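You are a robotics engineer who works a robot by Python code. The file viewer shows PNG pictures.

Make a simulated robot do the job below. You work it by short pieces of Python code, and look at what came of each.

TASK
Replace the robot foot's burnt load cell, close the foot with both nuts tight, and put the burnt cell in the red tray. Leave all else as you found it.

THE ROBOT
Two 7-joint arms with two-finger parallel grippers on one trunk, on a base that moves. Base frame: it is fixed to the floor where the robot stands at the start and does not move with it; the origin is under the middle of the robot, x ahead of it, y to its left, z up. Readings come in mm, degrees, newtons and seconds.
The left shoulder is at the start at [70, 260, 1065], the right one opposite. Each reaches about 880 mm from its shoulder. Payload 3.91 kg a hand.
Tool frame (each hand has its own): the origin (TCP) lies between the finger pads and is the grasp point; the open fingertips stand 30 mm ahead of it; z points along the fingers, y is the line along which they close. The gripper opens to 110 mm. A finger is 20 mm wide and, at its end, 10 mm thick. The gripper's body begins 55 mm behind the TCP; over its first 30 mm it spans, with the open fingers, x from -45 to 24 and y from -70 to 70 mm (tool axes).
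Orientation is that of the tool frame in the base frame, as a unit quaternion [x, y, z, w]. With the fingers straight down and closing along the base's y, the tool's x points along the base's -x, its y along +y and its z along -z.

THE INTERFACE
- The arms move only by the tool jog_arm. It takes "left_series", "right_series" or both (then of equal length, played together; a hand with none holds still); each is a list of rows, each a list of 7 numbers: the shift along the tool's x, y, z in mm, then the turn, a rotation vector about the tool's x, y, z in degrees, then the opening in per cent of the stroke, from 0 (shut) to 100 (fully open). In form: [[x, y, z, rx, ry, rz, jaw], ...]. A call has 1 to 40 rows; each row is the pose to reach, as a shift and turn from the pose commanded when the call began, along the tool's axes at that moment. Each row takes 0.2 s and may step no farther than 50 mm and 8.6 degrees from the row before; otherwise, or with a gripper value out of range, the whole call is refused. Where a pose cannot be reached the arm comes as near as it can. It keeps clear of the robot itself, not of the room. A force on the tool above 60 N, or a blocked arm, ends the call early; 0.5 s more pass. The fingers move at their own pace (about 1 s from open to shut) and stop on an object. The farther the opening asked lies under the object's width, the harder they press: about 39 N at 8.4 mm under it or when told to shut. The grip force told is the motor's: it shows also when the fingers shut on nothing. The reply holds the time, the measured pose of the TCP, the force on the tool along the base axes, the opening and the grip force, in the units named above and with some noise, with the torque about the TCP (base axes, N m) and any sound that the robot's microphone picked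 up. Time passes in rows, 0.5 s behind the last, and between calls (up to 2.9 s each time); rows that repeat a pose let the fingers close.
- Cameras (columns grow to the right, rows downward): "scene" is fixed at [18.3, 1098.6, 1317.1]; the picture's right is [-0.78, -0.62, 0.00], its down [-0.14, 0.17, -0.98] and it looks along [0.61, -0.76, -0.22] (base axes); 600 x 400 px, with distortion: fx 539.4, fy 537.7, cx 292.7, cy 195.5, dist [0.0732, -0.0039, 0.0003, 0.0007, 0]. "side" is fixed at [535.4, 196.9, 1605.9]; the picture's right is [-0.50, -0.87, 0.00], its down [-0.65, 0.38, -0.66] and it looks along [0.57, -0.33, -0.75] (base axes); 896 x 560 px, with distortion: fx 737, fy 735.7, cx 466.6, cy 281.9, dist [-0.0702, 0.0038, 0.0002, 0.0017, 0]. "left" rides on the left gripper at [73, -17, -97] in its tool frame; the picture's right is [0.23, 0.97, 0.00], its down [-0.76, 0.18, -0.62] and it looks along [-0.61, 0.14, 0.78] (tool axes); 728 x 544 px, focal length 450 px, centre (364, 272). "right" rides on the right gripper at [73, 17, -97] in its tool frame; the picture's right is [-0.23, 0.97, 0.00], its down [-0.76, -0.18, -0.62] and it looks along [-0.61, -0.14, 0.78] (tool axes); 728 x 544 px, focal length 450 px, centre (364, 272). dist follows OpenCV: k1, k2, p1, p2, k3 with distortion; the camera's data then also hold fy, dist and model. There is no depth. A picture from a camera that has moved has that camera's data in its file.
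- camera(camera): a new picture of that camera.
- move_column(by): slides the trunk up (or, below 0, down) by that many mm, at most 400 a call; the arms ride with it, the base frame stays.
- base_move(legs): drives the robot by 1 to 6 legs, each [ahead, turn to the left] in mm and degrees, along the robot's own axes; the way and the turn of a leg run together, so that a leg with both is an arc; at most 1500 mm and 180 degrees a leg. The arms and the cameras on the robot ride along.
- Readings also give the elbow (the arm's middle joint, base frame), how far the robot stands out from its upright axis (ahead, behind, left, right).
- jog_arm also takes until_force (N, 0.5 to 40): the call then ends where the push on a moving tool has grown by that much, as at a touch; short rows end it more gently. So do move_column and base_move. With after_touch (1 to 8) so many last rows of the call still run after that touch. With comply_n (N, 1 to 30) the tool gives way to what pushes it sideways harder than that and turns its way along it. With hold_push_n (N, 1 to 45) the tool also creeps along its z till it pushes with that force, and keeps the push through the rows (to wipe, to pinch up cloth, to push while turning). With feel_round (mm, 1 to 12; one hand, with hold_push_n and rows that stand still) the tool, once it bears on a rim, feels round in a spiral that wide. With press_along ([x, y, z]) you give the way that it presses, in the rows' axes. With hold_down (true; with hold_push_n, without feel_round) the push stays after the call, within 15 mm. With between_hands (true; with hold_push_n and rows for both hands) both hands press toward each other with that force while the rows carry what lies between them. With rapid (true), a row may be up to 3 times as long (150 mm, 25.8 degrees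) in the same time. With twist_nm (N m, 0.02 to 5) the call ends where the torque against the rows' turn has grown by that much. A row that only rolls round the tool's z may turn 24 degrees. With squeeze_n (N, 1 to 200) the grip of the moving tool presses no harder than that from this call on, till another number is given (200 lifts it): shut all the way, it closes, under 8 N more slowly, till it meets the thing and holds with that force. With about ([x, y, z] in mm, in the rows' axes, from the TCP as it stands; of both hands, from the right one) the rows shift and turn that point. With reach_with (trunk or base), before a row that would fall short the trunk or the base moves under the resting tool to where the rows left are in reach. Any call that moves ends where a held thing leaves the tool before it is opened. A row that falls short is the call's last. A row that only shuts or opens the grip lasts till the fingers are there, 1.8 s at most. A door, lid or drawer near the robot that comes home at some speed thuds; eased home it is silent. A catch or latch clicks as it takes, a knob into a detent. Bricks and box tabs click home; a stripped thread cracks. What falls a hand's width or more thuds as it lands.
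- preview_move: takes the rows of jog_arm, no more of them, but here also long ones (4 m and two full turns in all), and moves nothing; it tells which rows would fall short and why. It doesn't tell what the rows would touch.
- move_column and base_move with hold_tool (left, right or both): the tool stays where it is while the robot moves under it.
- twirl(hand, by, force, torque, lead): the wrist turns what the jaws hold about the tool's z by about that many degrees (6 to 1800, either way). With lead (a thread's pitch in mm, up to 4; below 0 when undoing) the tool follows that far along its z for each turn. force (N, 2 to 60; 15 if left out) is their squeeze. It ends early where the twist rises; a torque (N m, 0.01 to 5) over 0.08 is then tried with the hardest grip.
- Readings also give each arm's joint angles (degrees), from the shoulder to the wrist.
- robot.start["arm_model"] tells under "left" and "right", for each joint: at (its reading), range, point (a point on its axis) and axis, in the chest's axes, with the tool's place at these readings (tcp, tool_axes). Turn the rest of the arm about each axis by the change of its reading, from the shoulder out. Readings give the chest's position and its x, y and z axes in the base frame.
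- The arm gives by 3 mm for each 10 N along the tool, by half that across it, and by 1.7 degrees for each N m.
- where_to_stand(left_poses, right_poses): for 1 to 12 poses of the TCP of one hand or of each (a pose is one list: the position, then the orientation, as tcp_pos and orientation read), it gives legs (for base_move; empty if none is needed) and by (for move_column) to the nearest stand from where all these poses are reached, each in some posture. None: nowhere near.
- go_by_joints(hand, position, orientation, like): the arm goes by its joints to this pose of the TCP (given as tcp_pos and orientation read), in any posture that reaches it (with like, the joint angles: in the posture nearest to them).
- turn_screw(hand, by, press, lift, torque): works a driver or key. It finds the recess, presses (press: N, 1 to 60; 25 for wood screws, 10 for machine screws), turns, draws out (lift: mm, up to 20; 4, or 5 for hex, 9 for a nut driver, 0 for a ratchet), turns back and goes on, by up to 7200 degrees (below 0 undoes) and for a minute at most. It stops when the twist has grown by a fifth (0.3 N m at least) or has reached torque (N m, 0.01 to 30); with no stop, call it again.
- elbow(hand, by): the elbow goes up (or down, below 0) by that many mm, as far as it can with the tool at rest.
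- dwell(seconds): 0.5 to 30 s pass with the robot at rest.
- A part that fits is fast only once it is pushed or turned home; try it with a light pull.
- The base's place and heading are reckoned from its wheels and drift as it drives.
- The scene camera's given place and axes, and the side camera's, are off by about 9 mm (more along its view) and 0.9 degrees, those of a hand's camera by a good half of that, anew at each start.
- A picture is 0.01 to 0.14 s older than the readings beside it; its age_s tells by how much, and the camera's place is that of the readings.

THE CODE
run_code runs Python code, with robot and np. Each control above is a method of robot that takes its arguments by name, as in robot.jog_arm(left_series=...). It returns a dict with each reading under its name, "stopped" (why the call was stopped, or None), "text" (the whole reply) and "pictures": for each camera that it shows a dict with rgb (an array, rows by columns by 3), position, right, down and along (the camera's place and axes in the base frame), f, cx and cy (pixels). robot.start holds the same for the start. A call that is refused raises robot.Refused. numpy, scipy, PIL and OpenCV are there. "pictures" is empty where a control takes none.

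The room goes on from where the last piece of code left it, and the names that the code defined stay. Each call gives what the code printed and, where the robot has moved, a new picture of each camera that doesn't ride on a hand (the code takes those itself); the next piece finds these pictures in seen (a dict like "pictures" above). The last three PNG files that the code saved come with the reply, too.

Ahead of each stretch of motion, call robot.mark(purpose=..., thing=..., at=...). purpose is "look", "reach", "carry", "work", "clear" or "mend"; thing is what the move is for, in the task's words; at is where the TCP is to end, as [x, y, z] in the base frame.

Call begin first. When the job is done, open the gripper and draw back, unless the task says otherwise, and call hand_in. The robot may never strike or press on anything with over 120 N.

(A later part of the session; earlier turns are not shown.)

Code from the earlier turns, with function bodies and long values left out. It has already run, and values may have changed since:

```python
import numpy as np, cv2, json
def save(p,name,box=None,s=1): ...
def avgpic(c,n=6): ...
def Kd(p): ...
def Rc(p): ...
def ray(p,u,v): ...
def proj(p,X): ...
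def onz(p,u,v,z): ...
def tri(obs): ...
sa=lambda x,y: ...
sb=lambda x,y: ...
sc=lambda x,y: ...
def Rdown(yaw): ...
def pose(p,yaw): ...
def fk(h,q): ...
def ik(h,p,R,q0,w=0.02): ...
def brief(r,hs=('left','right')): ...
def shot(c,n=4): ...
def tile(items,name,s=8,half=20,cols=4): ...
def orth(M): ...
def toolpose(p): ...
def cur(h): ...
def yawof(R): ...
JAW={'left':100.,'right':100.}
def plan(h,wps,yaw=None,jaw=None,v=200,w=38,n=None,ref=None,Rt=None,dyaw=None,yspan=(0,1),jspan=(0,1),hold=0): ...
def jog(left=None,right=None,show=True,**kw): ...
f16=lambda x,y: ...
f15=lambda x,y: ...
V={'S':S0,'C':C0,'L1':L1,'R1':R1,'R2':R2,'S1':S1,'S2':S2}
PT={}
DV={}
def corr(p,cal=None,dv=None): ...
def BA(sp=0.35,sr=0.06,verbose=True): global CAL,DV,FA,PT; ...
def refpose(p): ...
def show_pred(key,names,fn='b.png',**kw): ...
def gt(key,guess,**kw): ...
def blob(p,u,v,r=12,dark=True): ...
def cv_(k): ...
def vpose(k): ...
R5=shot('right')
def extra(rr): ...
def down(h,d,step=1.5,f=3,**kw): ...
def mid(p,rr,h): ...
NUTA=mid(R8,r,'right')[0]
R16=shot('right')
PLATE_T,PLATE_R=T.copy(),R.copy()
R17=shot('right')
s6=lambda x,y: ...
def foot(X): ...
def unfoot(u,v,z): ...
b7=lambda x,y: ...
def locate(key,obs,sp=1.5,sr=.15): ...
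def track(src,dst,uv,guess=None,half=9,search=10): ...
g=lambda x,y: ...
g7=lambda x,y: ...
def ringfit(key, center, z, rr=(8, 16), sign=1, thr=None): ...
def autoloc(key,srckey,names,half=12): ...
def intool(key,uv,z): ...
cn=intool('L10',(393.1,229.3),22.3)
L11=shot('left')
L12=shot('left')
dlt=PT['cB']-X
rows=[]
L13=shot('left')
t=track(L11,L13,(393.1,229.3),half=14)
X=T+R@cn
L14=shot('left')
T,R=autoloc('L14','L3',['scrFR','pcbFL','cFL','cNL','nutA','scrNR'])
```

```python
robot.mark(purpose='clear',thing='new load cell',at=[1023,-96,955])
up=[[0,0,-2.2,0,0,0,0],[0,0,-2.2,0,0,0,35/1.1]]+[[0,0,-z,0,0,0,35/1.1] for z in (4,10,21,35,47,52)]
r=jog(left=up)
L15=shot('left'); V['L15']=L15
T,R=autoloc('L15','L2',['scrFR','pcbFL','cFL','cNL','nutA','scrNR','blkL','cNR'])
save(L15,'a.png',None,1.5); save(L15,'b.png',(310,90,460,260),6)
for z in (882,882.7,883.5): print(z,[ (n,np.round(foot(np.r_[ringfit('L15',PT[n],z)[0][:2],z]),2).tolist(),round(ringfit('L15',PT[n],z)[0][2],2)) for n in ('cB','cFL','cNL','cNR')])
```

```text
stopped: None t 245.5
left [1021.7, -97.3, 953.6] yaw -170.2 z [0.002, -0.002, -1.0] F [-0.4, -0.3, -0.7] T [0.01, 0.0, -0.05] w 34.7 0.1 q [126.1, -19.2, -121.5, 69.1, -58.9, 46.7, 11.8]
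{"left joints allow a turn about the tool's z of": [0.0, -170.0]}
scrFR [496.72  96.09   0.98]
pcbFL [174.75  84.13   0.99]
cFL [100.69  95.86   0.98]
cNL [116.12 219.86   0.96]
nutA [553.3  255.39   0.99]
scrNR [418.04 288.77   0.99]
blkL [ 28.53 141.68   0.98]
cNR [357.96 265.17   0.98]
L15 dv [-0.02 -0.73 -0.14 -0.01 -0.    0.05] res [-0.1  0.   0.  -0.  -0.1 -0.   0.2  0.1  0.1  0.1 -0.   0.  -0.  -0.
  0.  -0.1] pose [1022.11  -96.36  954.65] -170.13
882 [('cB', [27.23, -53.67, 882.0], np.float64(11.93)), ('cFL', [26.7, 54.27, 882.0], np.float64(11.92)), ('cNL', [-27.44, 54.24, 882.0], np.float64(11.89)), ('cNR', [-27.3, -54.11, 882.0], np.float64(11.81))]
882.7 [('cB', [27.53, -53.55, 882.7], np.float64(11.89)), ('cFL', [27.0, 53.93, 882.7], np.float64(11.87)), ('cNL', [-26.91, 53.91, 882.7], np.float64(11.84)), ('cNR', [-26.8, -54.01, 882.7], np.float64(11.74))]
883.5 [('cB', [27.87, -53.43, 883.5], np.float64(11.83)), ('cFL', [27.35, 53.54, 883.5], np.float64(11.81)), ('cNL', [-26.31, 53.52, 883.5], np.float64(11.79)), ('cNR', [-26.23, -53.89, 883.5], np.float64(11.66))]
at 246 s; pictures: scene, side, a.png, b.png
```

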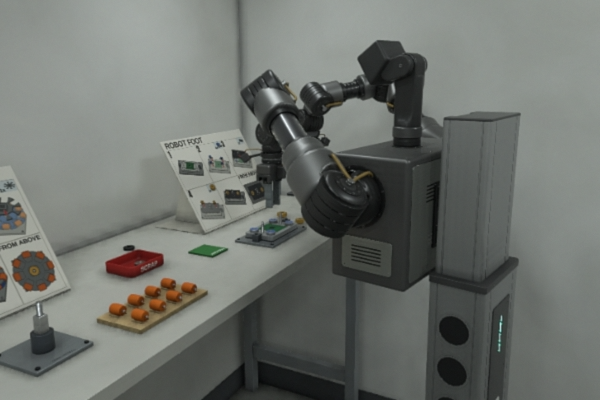

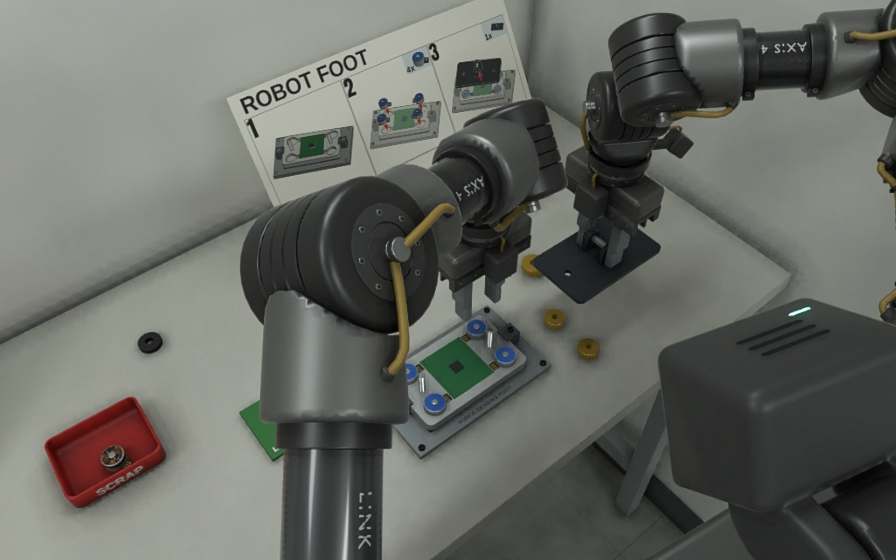

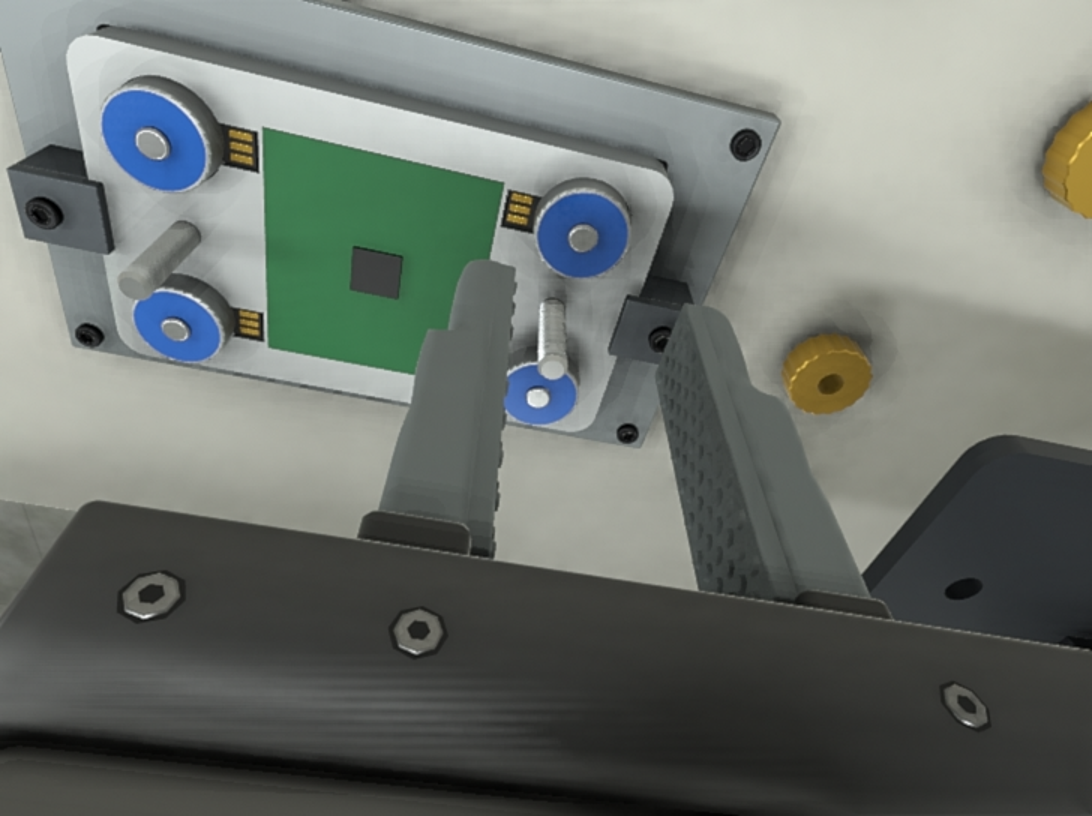

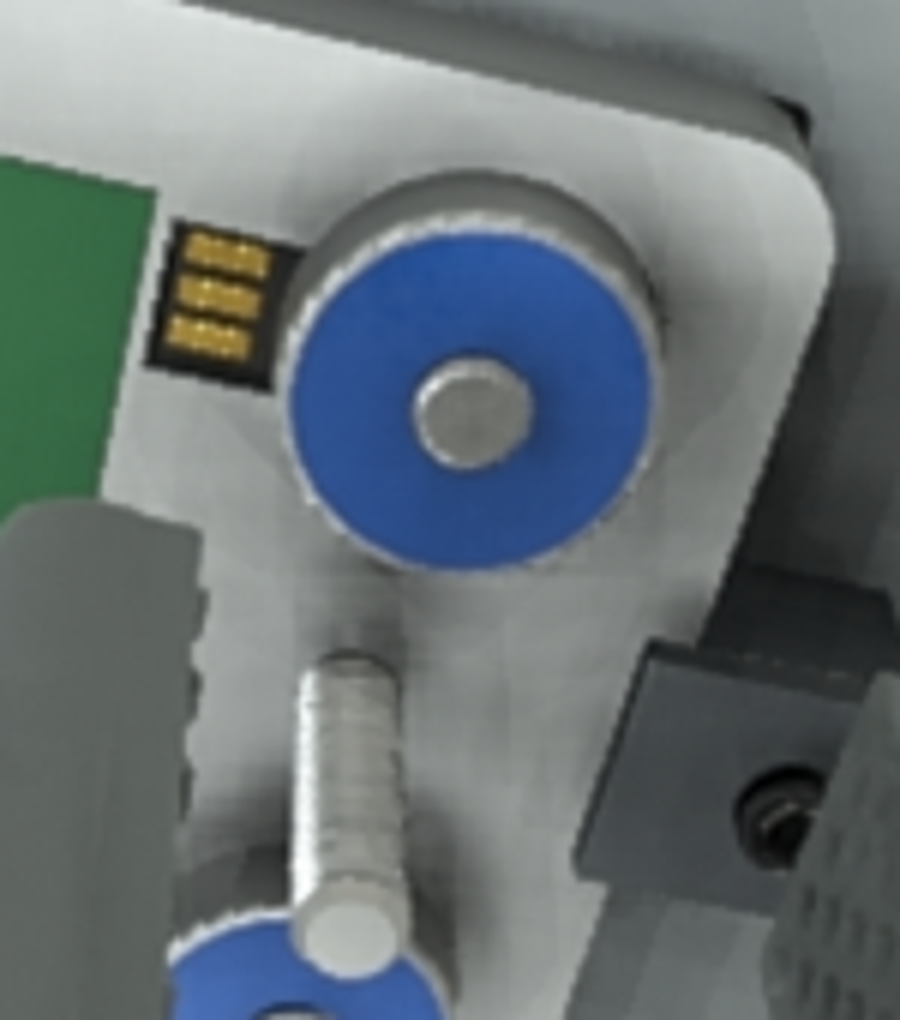

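```python
q=corr(R16); 
tile([(R16,*f15(436,91)),(R16,*f15(565,506)),(R16,*f15(741,465)),(R17,*f15(450,68)),(R17,*f15(566,465))],'a.png',s=7,half=24,cols=3)
R18=shot('right'); V['R18']=R18
print([track(R17,R18,f15(*xy),half=22) for xy in ((450,68),(566,465))])
Tl,Rl=vpose('L15'); Tr,Rr_=mid(R18,r,'right')
rl=plan('left',[(1026,-60,985),(1050,200,1030),(1055,275,1040)],v=200,ref=(Tl,Rl),jaw=60)
rr=plan('right',[(995,-130,975),(988,-58,966),(*PLATE_T[:2],951)],v=130,ref=(Tr,Rr_),Rt=PLATE_R)
rr=[[0,0,0,0,0,0,0]]*3+rr
print(len(rl),len(rr),PLATE_T)
```

```text
[(np.float32(299.49792), np.float32(44.844555), 0.9978845119476318), (np.float32(376.7289), np.float32(309.66586), 0.9393710494041443)]
14 15 [987.   -48.08 923.36]
at 246 s; pictures: a.png
```

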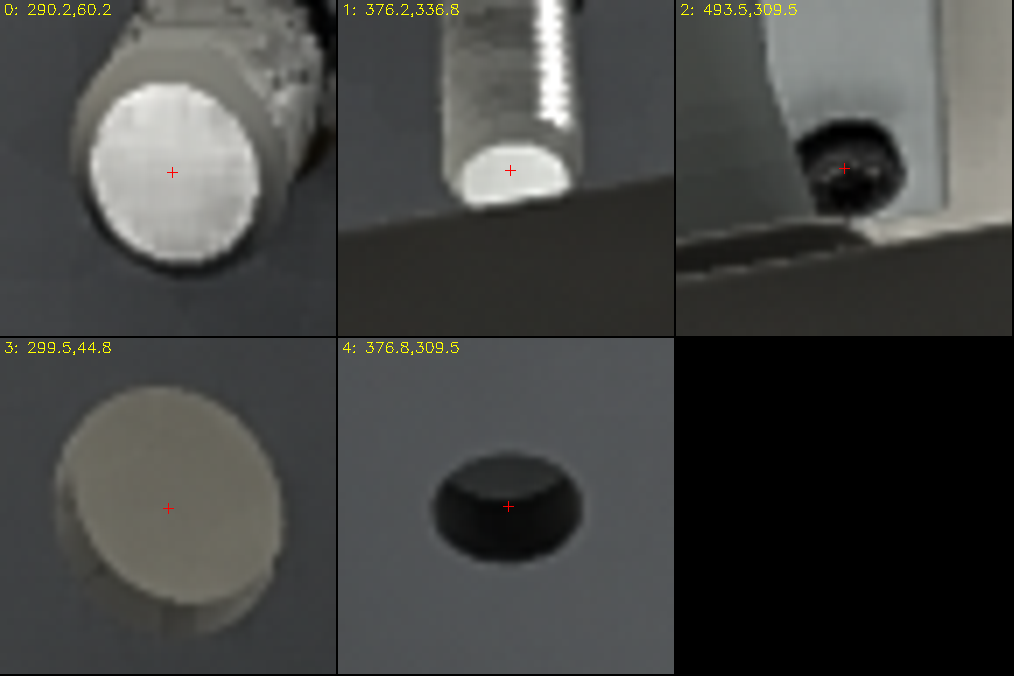

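```python
m=max(len(rl),len(rr)); rl+=[rl[-1]]*(m-len(rl)); rr+=[rr[-1]]*(m-len(rr))
print([round((Tl+Rl@np.array(a[:3]))[1]-(Tr+Rr_@np.array(b[:3]))[1]) for a,b in zip(rl,rr)])
pv=robot.preview_move(left_series=rl,right_series=rr)['text']; print(pv)
assert pv.startswith('every row')
robot.mark(purpose='carry',thing='top plate',at=[*PLATE_T[:2],923.5])
r=jog(left=rl,right=rr)
R19=shot('right'); V['R19']=R19; print(toolpose(R19)[0]); save(R19,'b.png',None,1.5); save(R19,'c.png',(260,10,340,90),10)
```

```text
[168, 178, 198, 226, 252, 271, 284, 296, 309, 321, 330, 329, 326, 325, 323]
every row is in reach
stopped: None t 248.9
left [1057.0, 275.0, 1040.2] yaw -170.2 z [0.004, -0.002, -1.0] F [0.2, 0.5, 0.0] T [-0.02, -0.01, -0.03] w 59.8 0.0 q [138.9, 22.3, -135.0, 88.4, -69.7, 44.7, -24.1]
right [987.2, -47.7, 951.0] yaw 99.8 z [-0.001, -0.007, -1.0] F [-0.8, 0.5, -3.6] T [0.0, -0.02, 0.03] w 37.7 33.9 q [124.4, 5.4, -110.9, 100.1, -67.0, 30.7, 84.4]
{"left joints allow a turn about the tool's z of": [150.0, -200.0], "right joints allow a turn about the tool's z of": [90.0, -270.0]}
[986.05 -48.14 951.54]
at 249 s; pictures: scene, side, b.png, c.png
```

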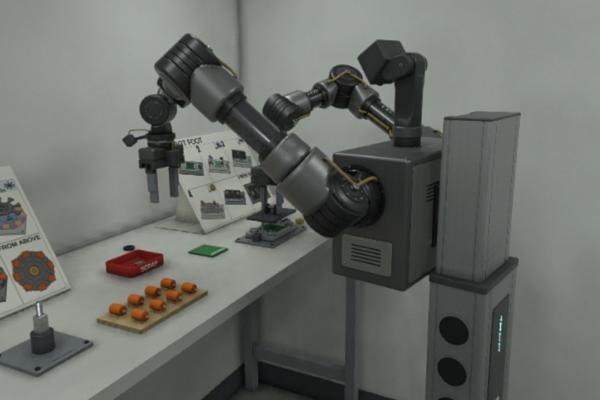

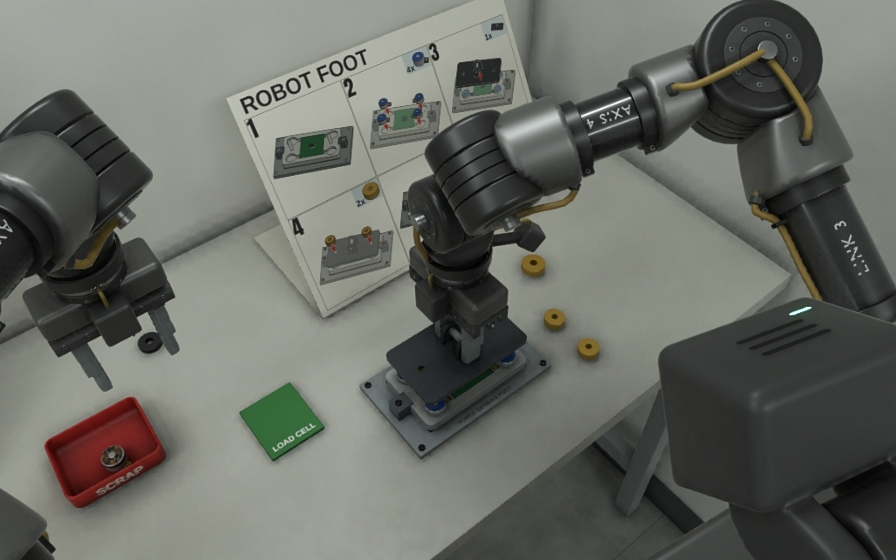

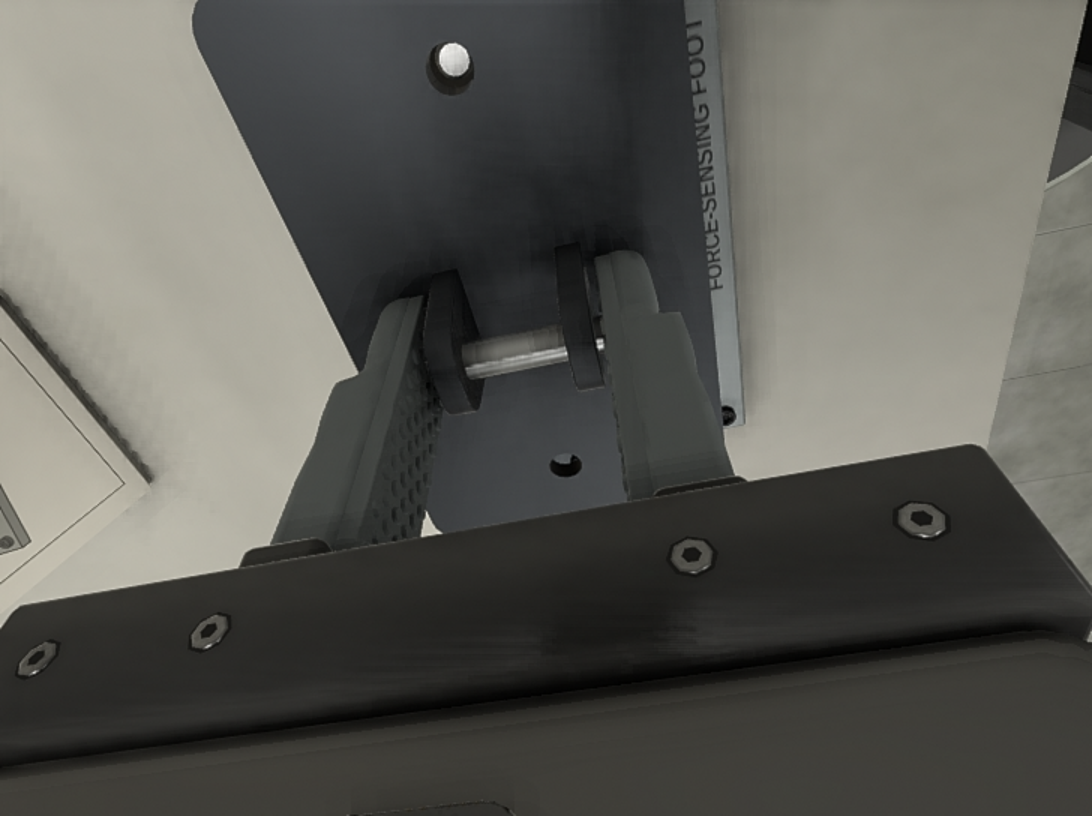

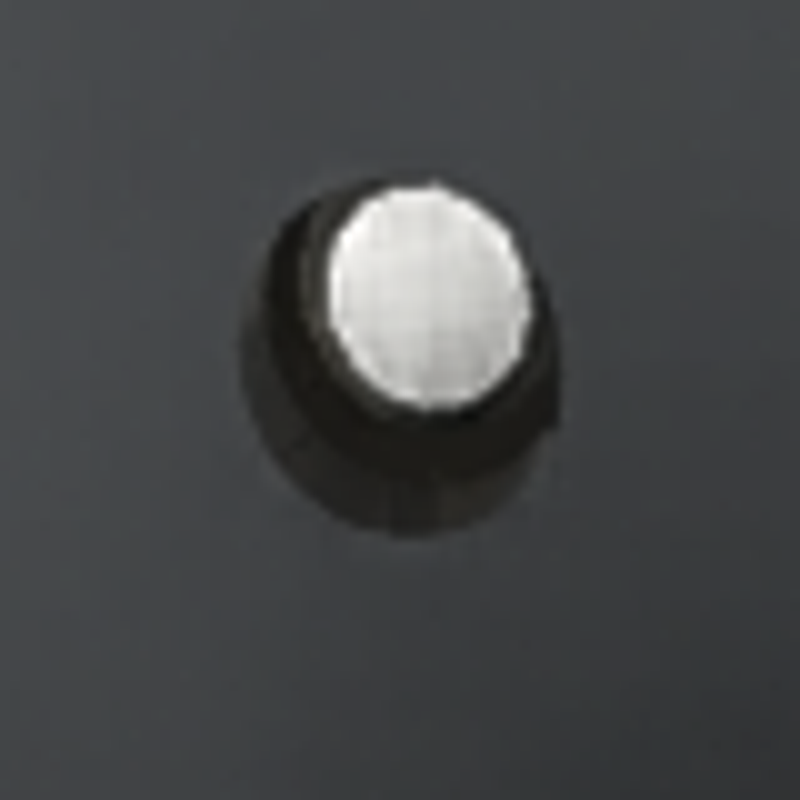

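```python
T16,Rm16=locate('R16',[('studR',290.7,60.4),('studL',376.7,338.3),('scrNL',494.3,309.3)])
zp=T16[2]-890.4
hs=[]
for uv in ((299.6,45.2),(376.7,309.7)):
    X=onz(cv_('R16'),*uv,890.4); hs.append(Rm16.T@(X-T16)); print(X,hs[-1])
print(PT['studR'],PT['studL'])
t=track(R16,R19,(494.3,309.3),proj(corr(R19),PT['scrNL']),half=6); print(t)
tile([(R19,*proj(corr(R19),PT['scrNL'])),(R19,*t[:2])],'a.png',s=10,half=16,cols=2)
T,R=locate('R19',[('studR',260+43-.5,10+29.7-.5),('scrNL',*t[:2])])
for h_,n in zip(hs,('studR','studL')): print(T+R@h_-PT[n])
```

```text
R16 dv [ 0.3   0.73 -0.46  0.02 -0.01  0.01] res [-0.1  0.   0.4 -0.2 -0.2  0.3] pose [986.61 -47.64 923.35] 99.95
[995.16 -99.35 890.4 ] [52.25  0.47 33.2 ]
[977.66   3.04 890.4 ] [-51.62   0.02  32.71]
[995.88 -99.04 906.12] [978.04   3.55 906.13]
(np.float64(483.318060148741), np.float64(276.61189706667403), 0.676203191280365)
R19 dv [ 0.75  0.07 -0.5  -0.   -0.02 -0.04] res [ 0.  -0.  -0.2  0. ] pose [986.8  -48.07 951.04] 99.92
[-0.48 -0.74 11.99]
[-0.09 -0.93 11.94]
at 249 s; pictures: a.png
```

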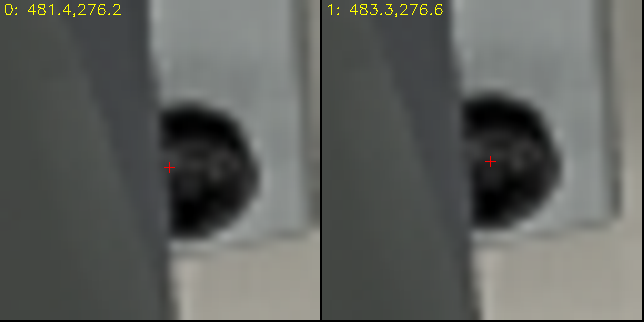

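```python
rows=[]
for s,z in [(.5,.7),(1,2),(1,3.5),(1,5),(1,6.5),(1,8.5),(1,11),(1,14),(1,17.5),(1,21),(1,23.5),(1,25.5),(1,27),(1,28.3),(1,29.5),(1,30.5)]:
    d=R.T@np.array([.3*s,.7*s,-z]); rows.append([*map(float,d),0,0,0,0])
r=jog(right=rows,until_force=6)
R20=shot('right'); V['R20']=R20; print(toolpose(R20)[0]); save(R20,'b.png',None,1.5)
T,R=autoloc('R20','R16',['studR','studL','scrNL'],half=10)
```

```text
stopped: None t 252.3
right [986.3, -48.1, 922.7] yaw 100.0 z [0.001, -0.008, -1.0] F [2.3, 0.7, 2.5] T [0.02, 0.13, 0.01] w 37.7 33.7 q [121.3, 5.2, -111.6, 101.0, -66.1, 27.1, 85.5]
{"right joints allow a turn about the tool's z of": [90.0, -270.0]}
[986.97 -47.19 923.28]
studR [291.6   56.88   0.92]
studL [378.35 337.22   0.94]
scrNL [494.66 308.73   0.93]
R20 dv [ 0.02  0.39 -0.2   0.    0.07  0.02] res [ 0.1  0.1 -0.5 -0.2  0.5  0.1] pose [986.99 -46.8  923.08] 100.0
at 252 s; pictures: scene, side, b.png
```

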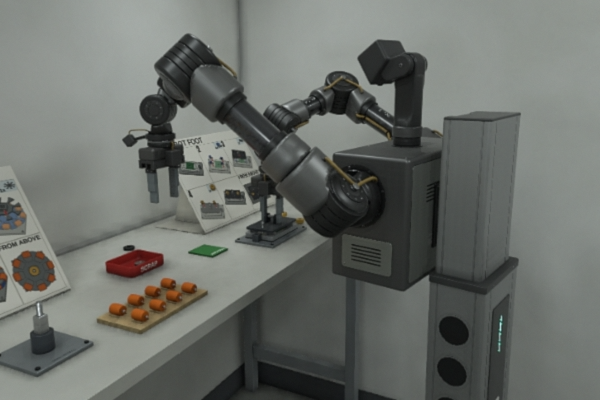

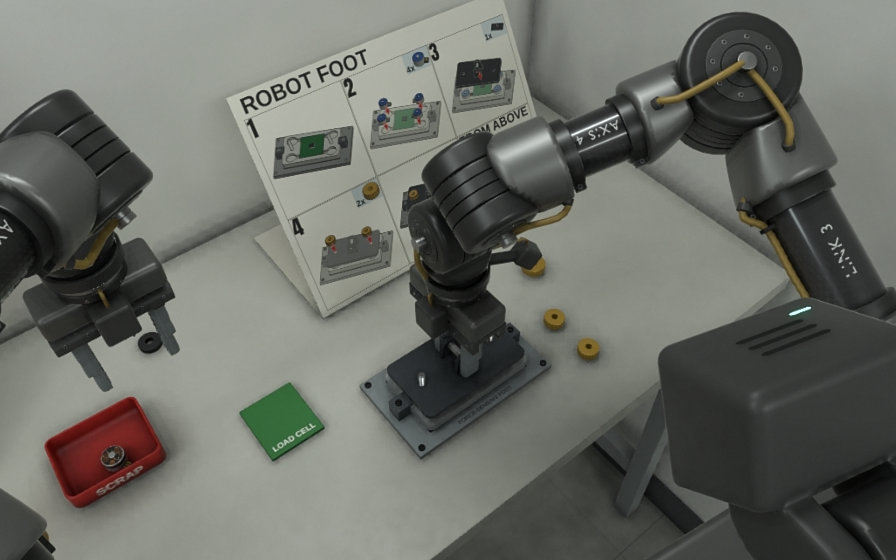

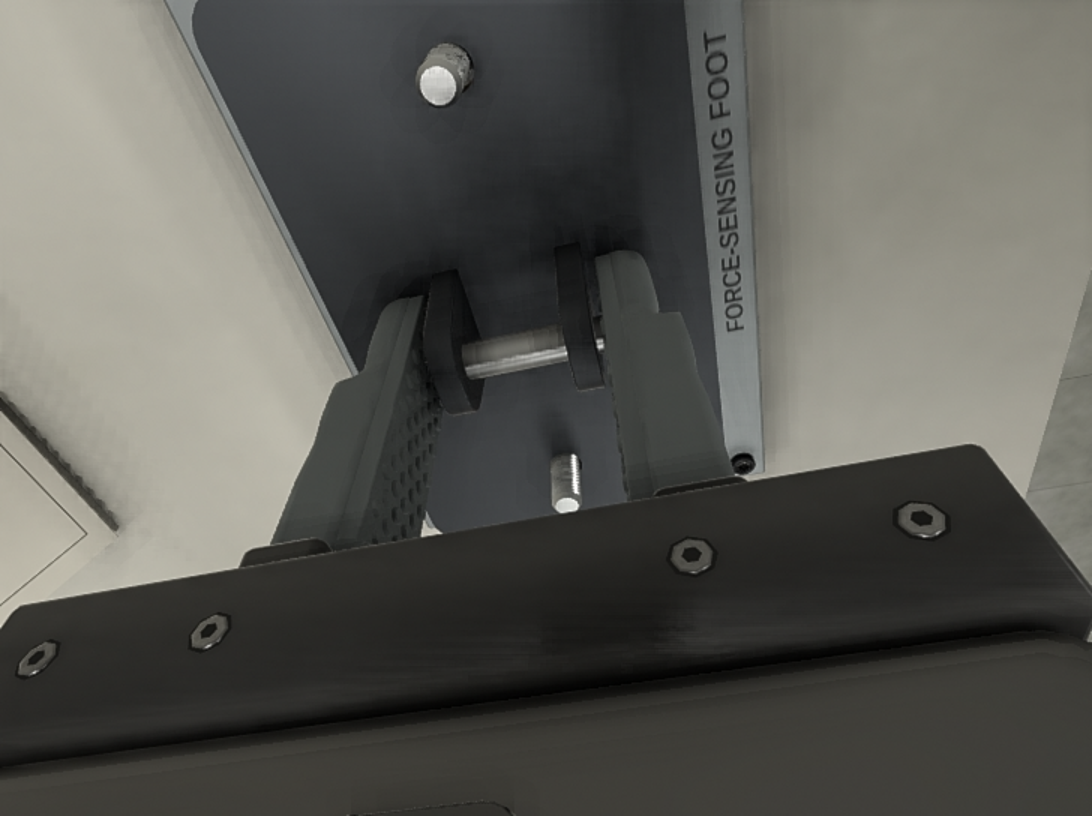

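```python
robot.mark(purpose='clear',thing='top plate',at=list(T))
r=jog(right=[[0,0,-.6,0,0,0,0],[0,0,-.6,0,0,0,50/1.1]],show=False)
T=T.copy()
na=PT['nutA'][:2]; print(PT['nutA'],NUTA)
robot.mark(purpose='reach',thing='right nut',at=[*na,885.5])
rows=plan('right',[T+[0,-1,20],(990,-68,966),(998,-160,955),(*na,915),(*na,885.8)],dyaw=90,jaw=39,v=160,ref=(T,R),yspan=(.22,.95),jspan=(.35,.6),w=42)
print(len(rows),np.array(rows)[:9])
r=jog(right=rows)
R21=shot('right'); V['R21']=R21; print(toolpose(R21)[0]); save(R21,'a.png',None,1.5); save(R21,'b.png',(240,120,480,300),4)
```

```text
[1001.16 -200.4   864.79] [1001.01 -200.02  884.31]
21 [[  0.01   0.    -1.32   0.     0.     0.    45.45]
 [  0.09   0.01  -5.28   0.     0.     0.    45.45]
 [  0.4    0.06 -11.87   0.     0.     0.    45.45]
 [  1.23   0.19 -21.06   0.     0.     0.    45.45]
 [  6.31   0.31 -31.7    0.    -0.    -0.14  45.45]
 [ 16.84   0.52 -41.48   0.01  -0.01  -1.81  45.45]
 [ 32.1    1.39 -42.55   0.02  -0.01  -5.38  45.45]
 [ 47.53   2.61 -41.56   0.05  -0.03 -10.85  44.22]
 [ 62.92   3.98 -40.09   0.07  -0.05 -18.21  42.31]]
stopped: None t 257.7
right [1000.0, -201.4, 883.1] yaw -170.2 z [-0.004, -0.004, -1.0] F [-0.1, 0.4, 0.5] T [-0.02, -0.03, -0.01] w 39.7 0.0 q [123.9, 22.8, -126.8, 110.8, -58.8, 21.5, -16.3]
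{"right joints allow a turn about the tool's z of": [190.0, -160.0]}
[1001.28 -201.91  884.04]
at 258 s; pictures: scene, side, a.png, b.png
```

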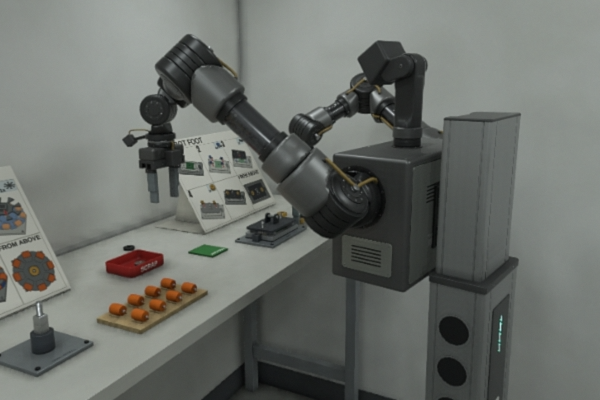

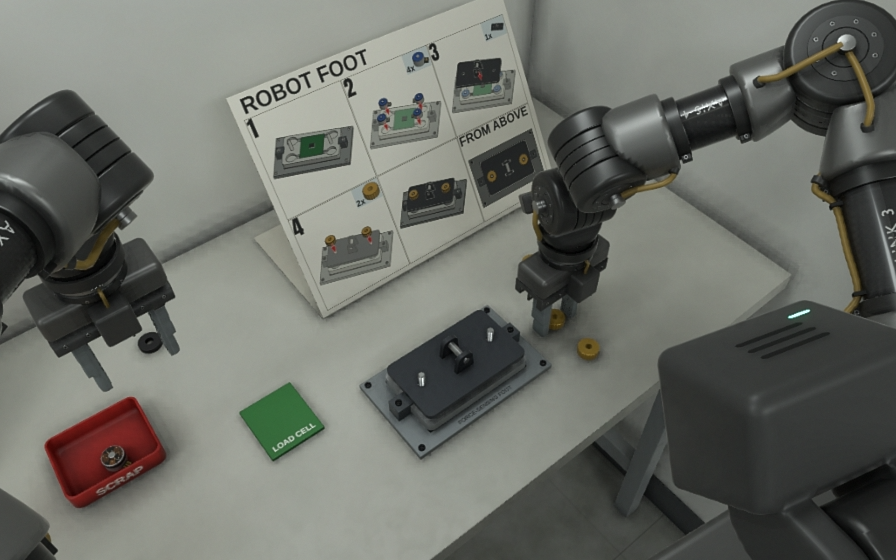

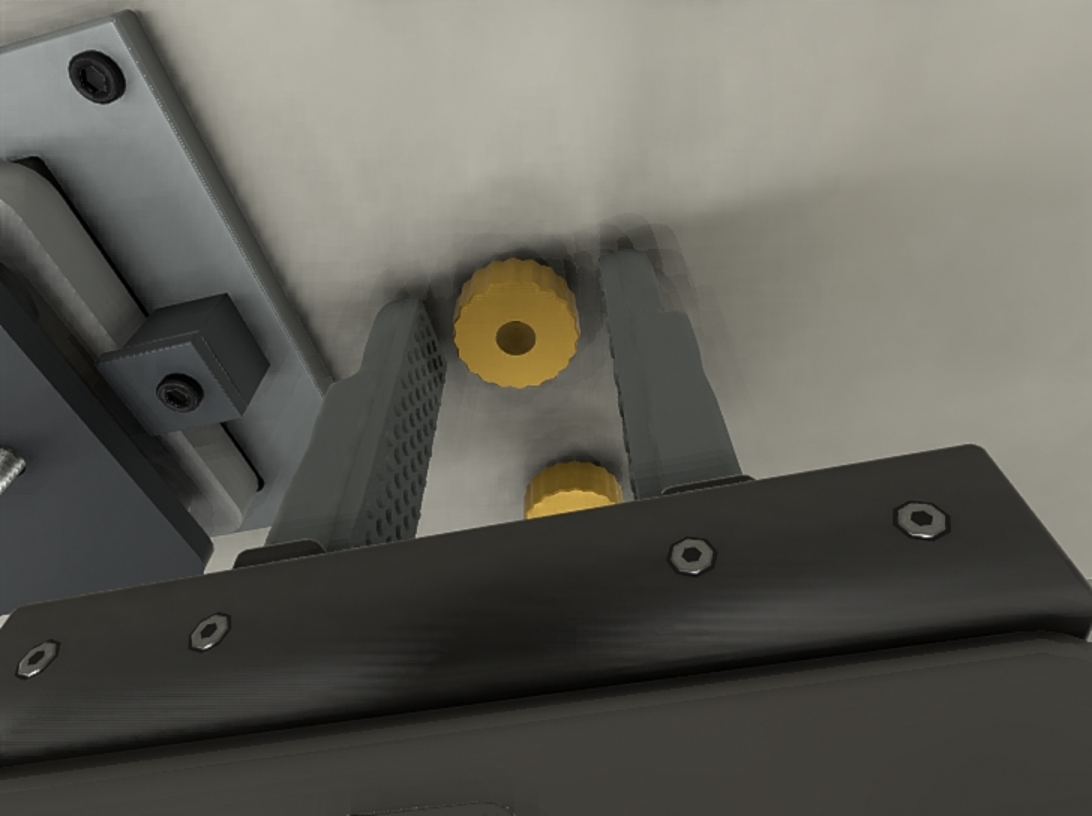

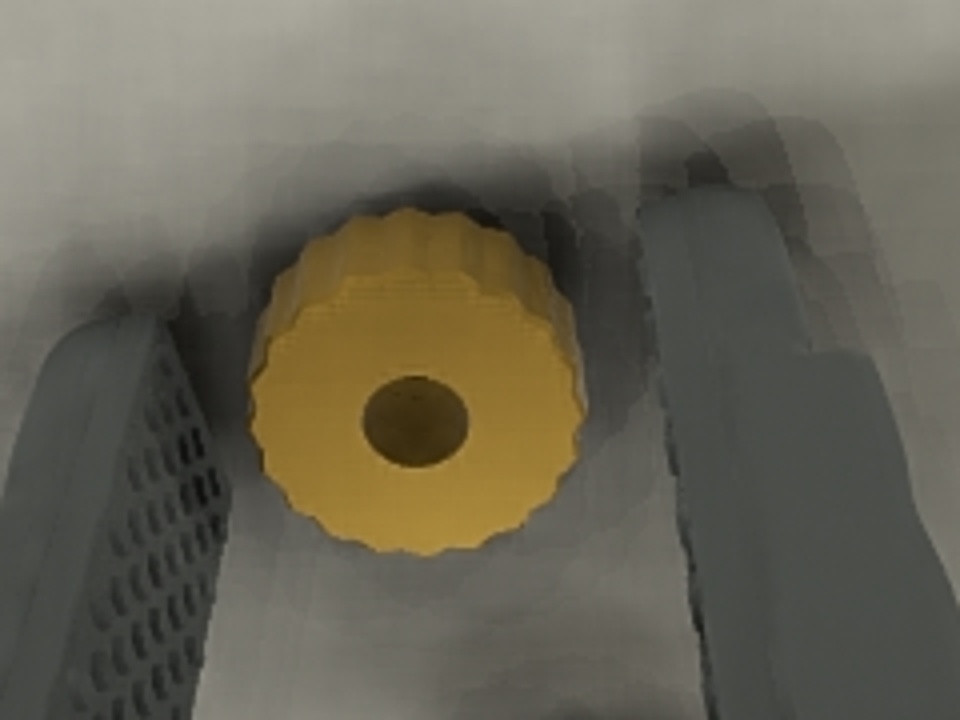

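```python
r=jog(right=[[0,0,0,0,0,0,0]],squeeze_n=15)
R22=shot('right'); V['R22']=R22; save(R22,'b.png',(240,120,480,300),4)
T,R=locate('R22',[('scrFR',*blob(R22,*f15(96,76),24)[:2]),('blkR',*f15(179,391.5))])
sR=PT['studR'][:2]
assert 25<r['right_grip_width']<29
robot.mark(purpose='carry',thing='right nut',at=[*sR,930])
rows=plan('right',[T+[0,0,25],(1000,-185,942),(997,-125,954),(*sR,950),(*sR,944)],dyaw=90,v=130,ref=(T,R),yspan=(.03,.97),w=42)
print(len(rows))
r=jog(right=rows,squeeze_n=15)
R23=shot('right'); V['R23']=R23; print(toolpose(R23)[0]); save(R23,'a.png',None,1.5); save(R23,'c.png',(240,120,480,300),4)
```

```text
stopped: None t 258.8
right [1000.5, -201.4, 882.8] yaw -170.2 z [-0.004, -0.004, -1.0] F [-0.1, -0.4, 0.2] T [-0.01, 0.02, 0.02] w 27.4 13.6 q [123.8, 22.8, -126.8, 110.6, -58.8, 21.5, -16.5]
{'left_mean force': [0.09, 0.01, -0.04], 'right_mean force': [-0.14, 0.06, 0.17], "right joints allow a turn about the tool's z of": [190.0, -160.0]}
R22 dv [ 0.97 -1.58  2.68  0.04 -0.04  0.02] res [-0.2 -0.3  0.3  0.4] pose [1001.75 -201.86  885.91] -170.05
16
stopped: None t 262.4
right [994.1, -98.6, 942.1] yaw -79.9 z [0.0, -0.003, -1.0] F [-0.6, -1.3, -0.6] T [0.0, -0.02, 0.02] w 27.4 13.2 q [131.6, 8.3, -125.7, 105.4, -52.1, 32.5, -95.3]
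{"right joints allow a turn about the tool's z of": [270.0, -80.0]}
[994.05 -97.51 942.88]
at 262 s; pictures: scene, side, b.png, a.png, c.png
```

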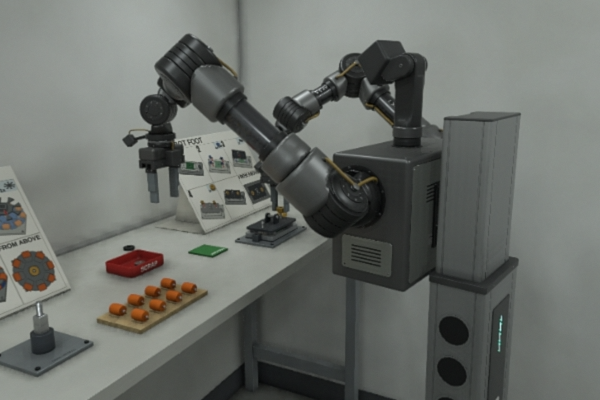

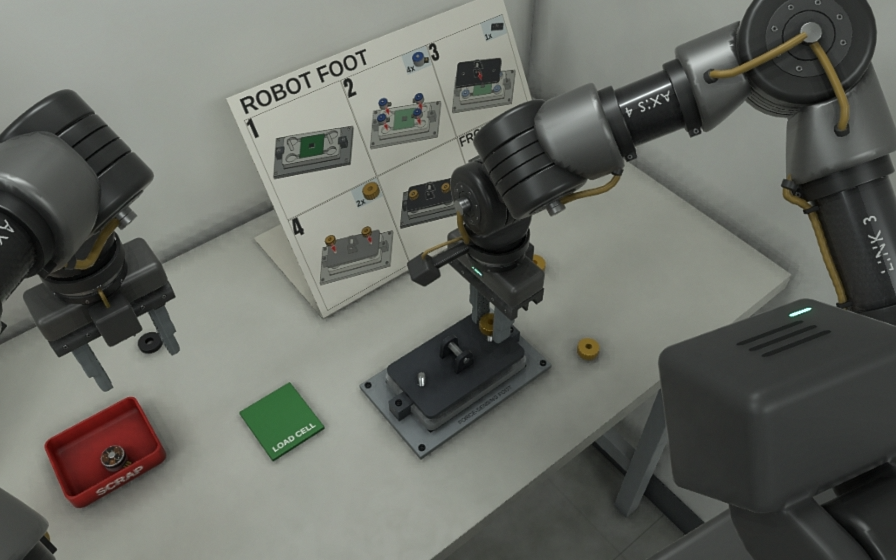

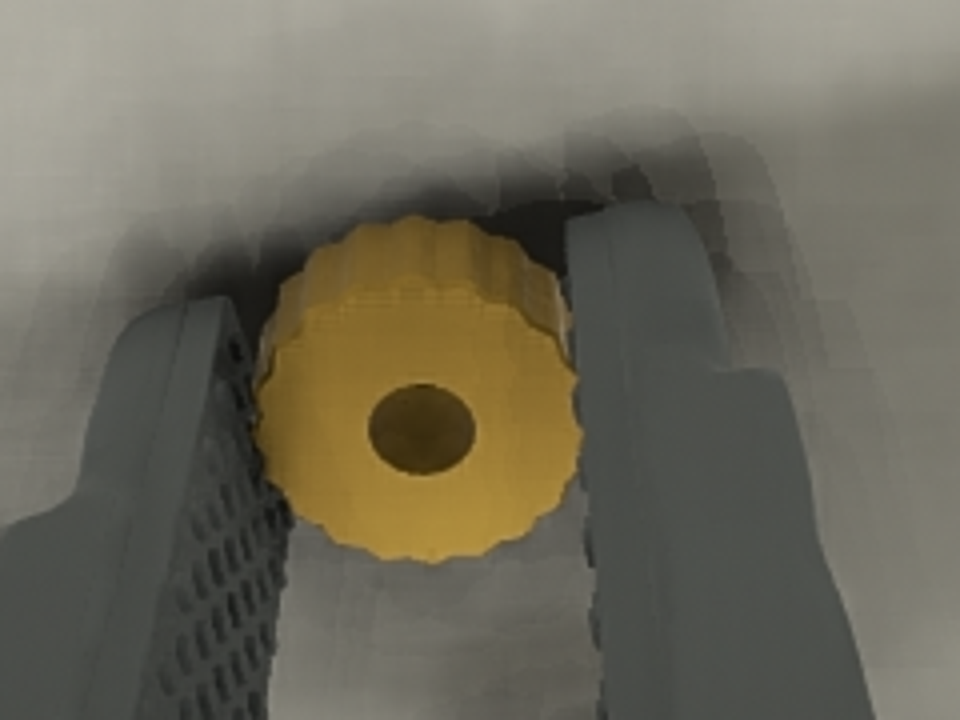

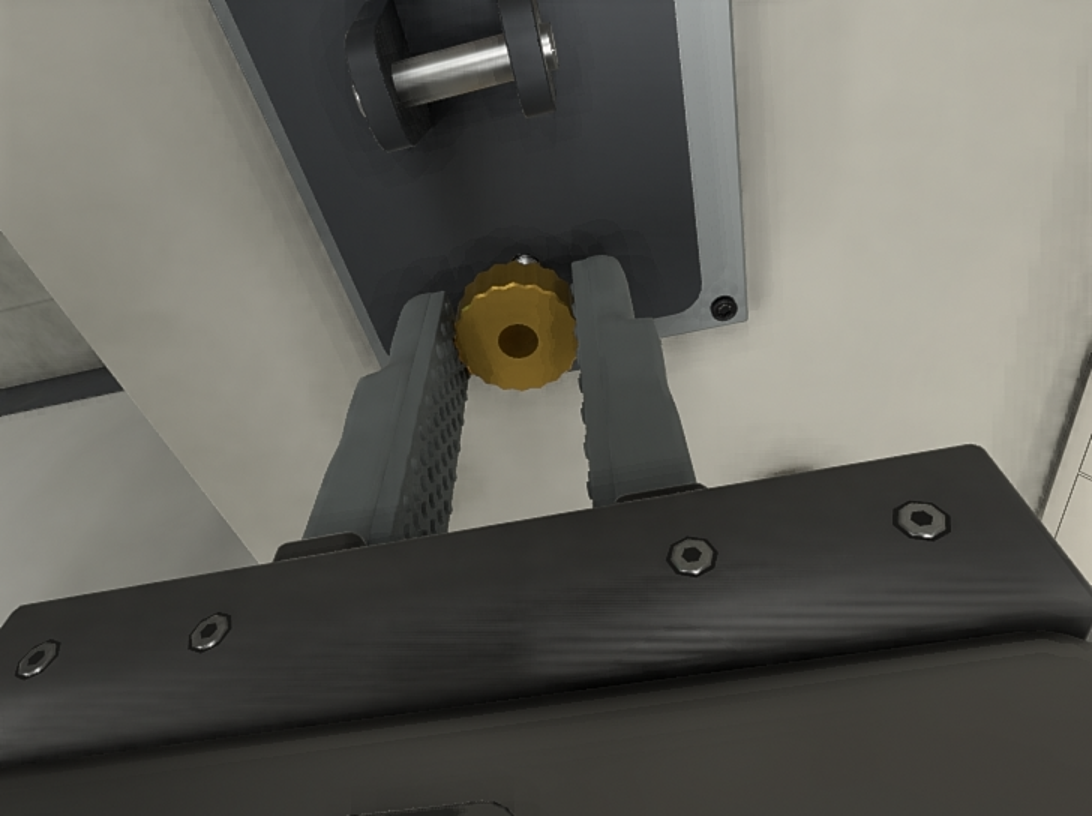

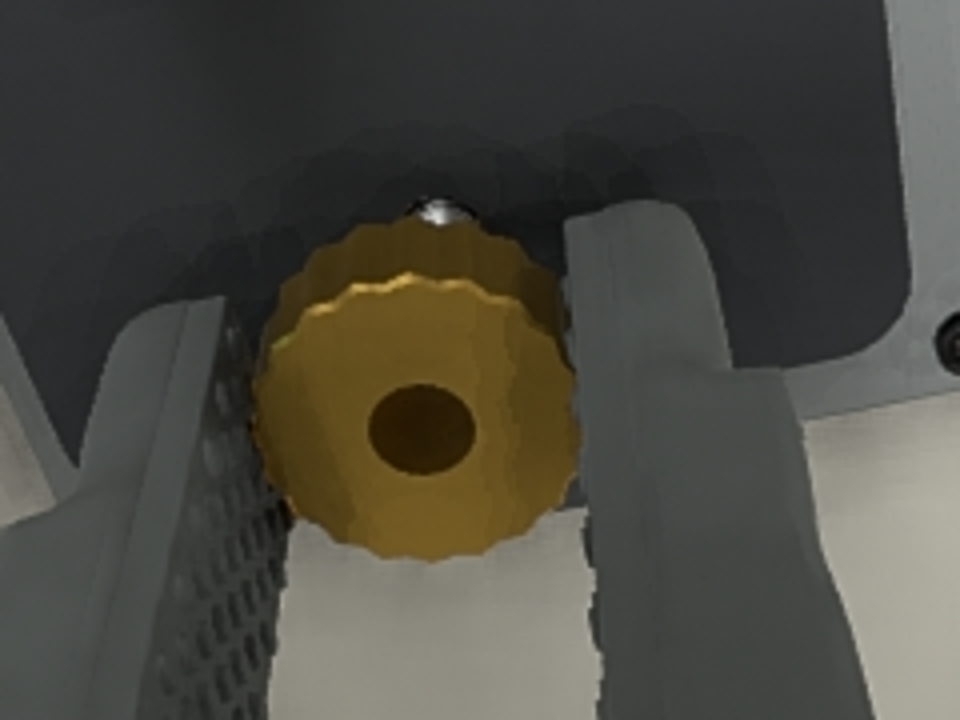

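```python
print(DV['R5'],DV.get('R22'))
ob=[('scrFR',*blob(R23,*f15(723,308),12)[:2])]
q5=cv_('R5')
for n in ('cornFR','e1','e2','e3','e4','pinF','pinN'):
    u0=proj(q5,PT[n]); t=track(R5,R23,u0,proj(corr(R23),PT[n]),half=8); print(n,u0,np.round(t,2),proj(corr(R23),PT[n]))
    if n=='cornFR' and t[2]>.8: ob.append((n,*t[:2]))
T,R=locate('R23',ob,sp=.8)
# nut in hand: top plane height from the pick-up view
zn=vpose('R22')[0][2]-PT['nutA'][2]; print(zn)
for z in (20,21,22): print(z,intool('R23',(240+422.5/4-.5,120+429.5/4-.5),z))
nh=intool('R23',(240+422.5/4-.5,120+429.5/4-.5),20.8)
X=T+R@(nh+[0,0,13]); print(X,PT['studR']-X)
q=cv_('R23'); im=cv2.resize(R23['rgb'][120:300,240:480],None,fx=4,fy=4,interpolation=cv2.INTER_CUBIC)
for rad,z in ((4,890.4),):
    for th in np.radians(np.arange(0,360,12)):
        u=proj(q,np.r_[PT['studR'][:2]+rad*np.array([np.cos(th),np.sin(th)]),z]); cv2.circle(im,(int((u[0]-239.5)*4),int((u[1]-119.5)*4)),1,(255,0,0),-1)
save(im,'a.png',(300,130,600,330),3)
```

```text
[ 0.44 -0.16 -0.12  0.03 -0.    0.  ] [ 0.97 -1.58  2.68  0.04 -0.04  0.02]
cornFR [504.65 230.01] [497.03 213.28   0.98] [497.53 213.02]
e1 [369.71  75.69] [370.8   63.35   0.88] [371.92  65.46]
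e2 [351.94  80.08] [354.79  65.32   0.92] [355.71  69.56]
e3 [280.72  97.13] [289.44  81.57   0.97] [290.55  85.53]
e4 [263.8  101.47] [275.08  84.11   0.92] [275.02  89.6 ]
pinF [375.01  42.28] [370.87  28.87   0.69] [377.65  33.74]
pinN [213.14  74.9 ] [228.3   60.76   0.83] [232.45  63.63]
R23 dv [ 0.23  0.04  0.02  0.   -0.01  0.01] res [ 0.1  0.2 -0.  -0.2] pose [994.27 -97.48 942.91] -79.93
21.11922452748297
20 [-0.91 -0.02 20.  ]
21 [-1.52 -0.2  21.  ]
22 [-2.14 -0.39 22.  ]
[994.37 -99.01 909.11] [ 1.5  -0.04 -2.99]
at 262 s; pictures: a.png
```

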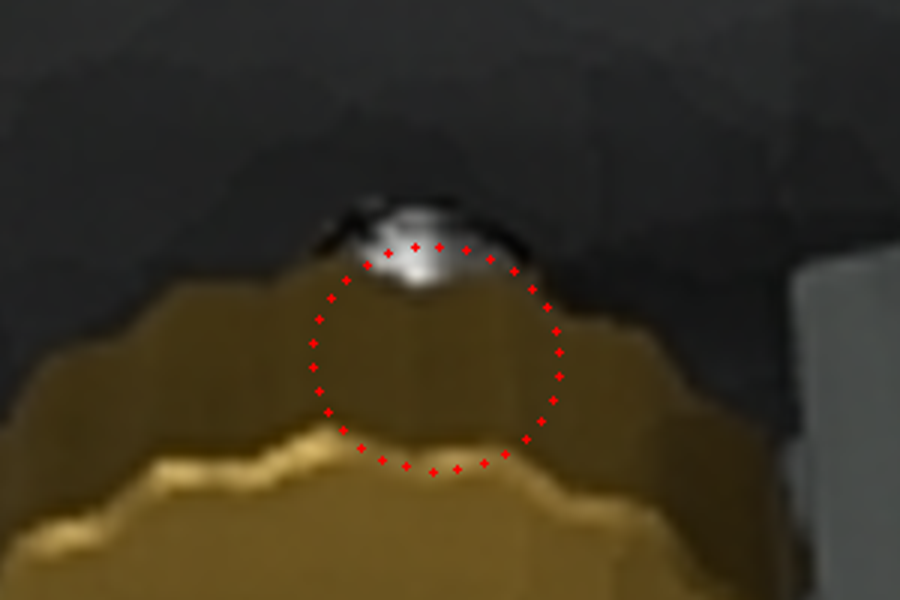

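```python
def lower(h,R,dxy,zs,f,**kw):
    rows=[]
    for i,z in enumerate(zs):
        s=min(1,(i+1)/2); d=R.T@np.array([dxy[0]*s,dxy[1]*s,-z]); rows.append([*map(float,d),0,0,0,JAW[h]])
    return jog(**{h:rows},until_force=f,**kw)
r=lower('right',R,(1.45,-.2),[.3,.9,1.8,3,4.3,5.8,7.5,9.3,11,12.5,14,15.2,16.4,17.5],3,squeeze_n=15)
R24=shot('right'); V['R24']=R24; print(toolpose(R24)[0]); save(R24,'c.png',(240,120,480,300),4)
T,R=autoloc('R24','R5',['scrFR','cornFR'],half=9)
```

```text
stopped: stopped in row 8 (right hand): the force on the tool changed by as much as was asked; the commanded pose now lies on the row's line, as far along as the tool got t 264.4
right [996.3, -99.2, 937.8] yaw -80.0 z [-0.001, -0.004, -1.0] F [-1.3, -1.0, -0.4] T [-0.04, 0.02, 0.01] w 27.4 13.5 q [131.0, 8.1, -125.9, 105.2, -52.1, 32.1, -95.4]
{"right joints allow a turn about the tool's z of": [270.0, -80.0], 'stopped in row 8 (right hand)': "the force on the tool changed by as much as was asked; the commanded pose now lies on the row's line, as far along as the tool got"}
[997.05 -98.14 938.3 ]
scrFR [480.89 210.05   0.94]
cornFR [495.96 217.96   0.99]
R24 dv [-0.92  0.3  -0.44  0.01  0.02 -0.  ] res [-0.1 -0.   0.  -0. ] pose [996.13 -97.84 937.87] -80.01
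at 264 s; pictures: scene, side, c.png
```

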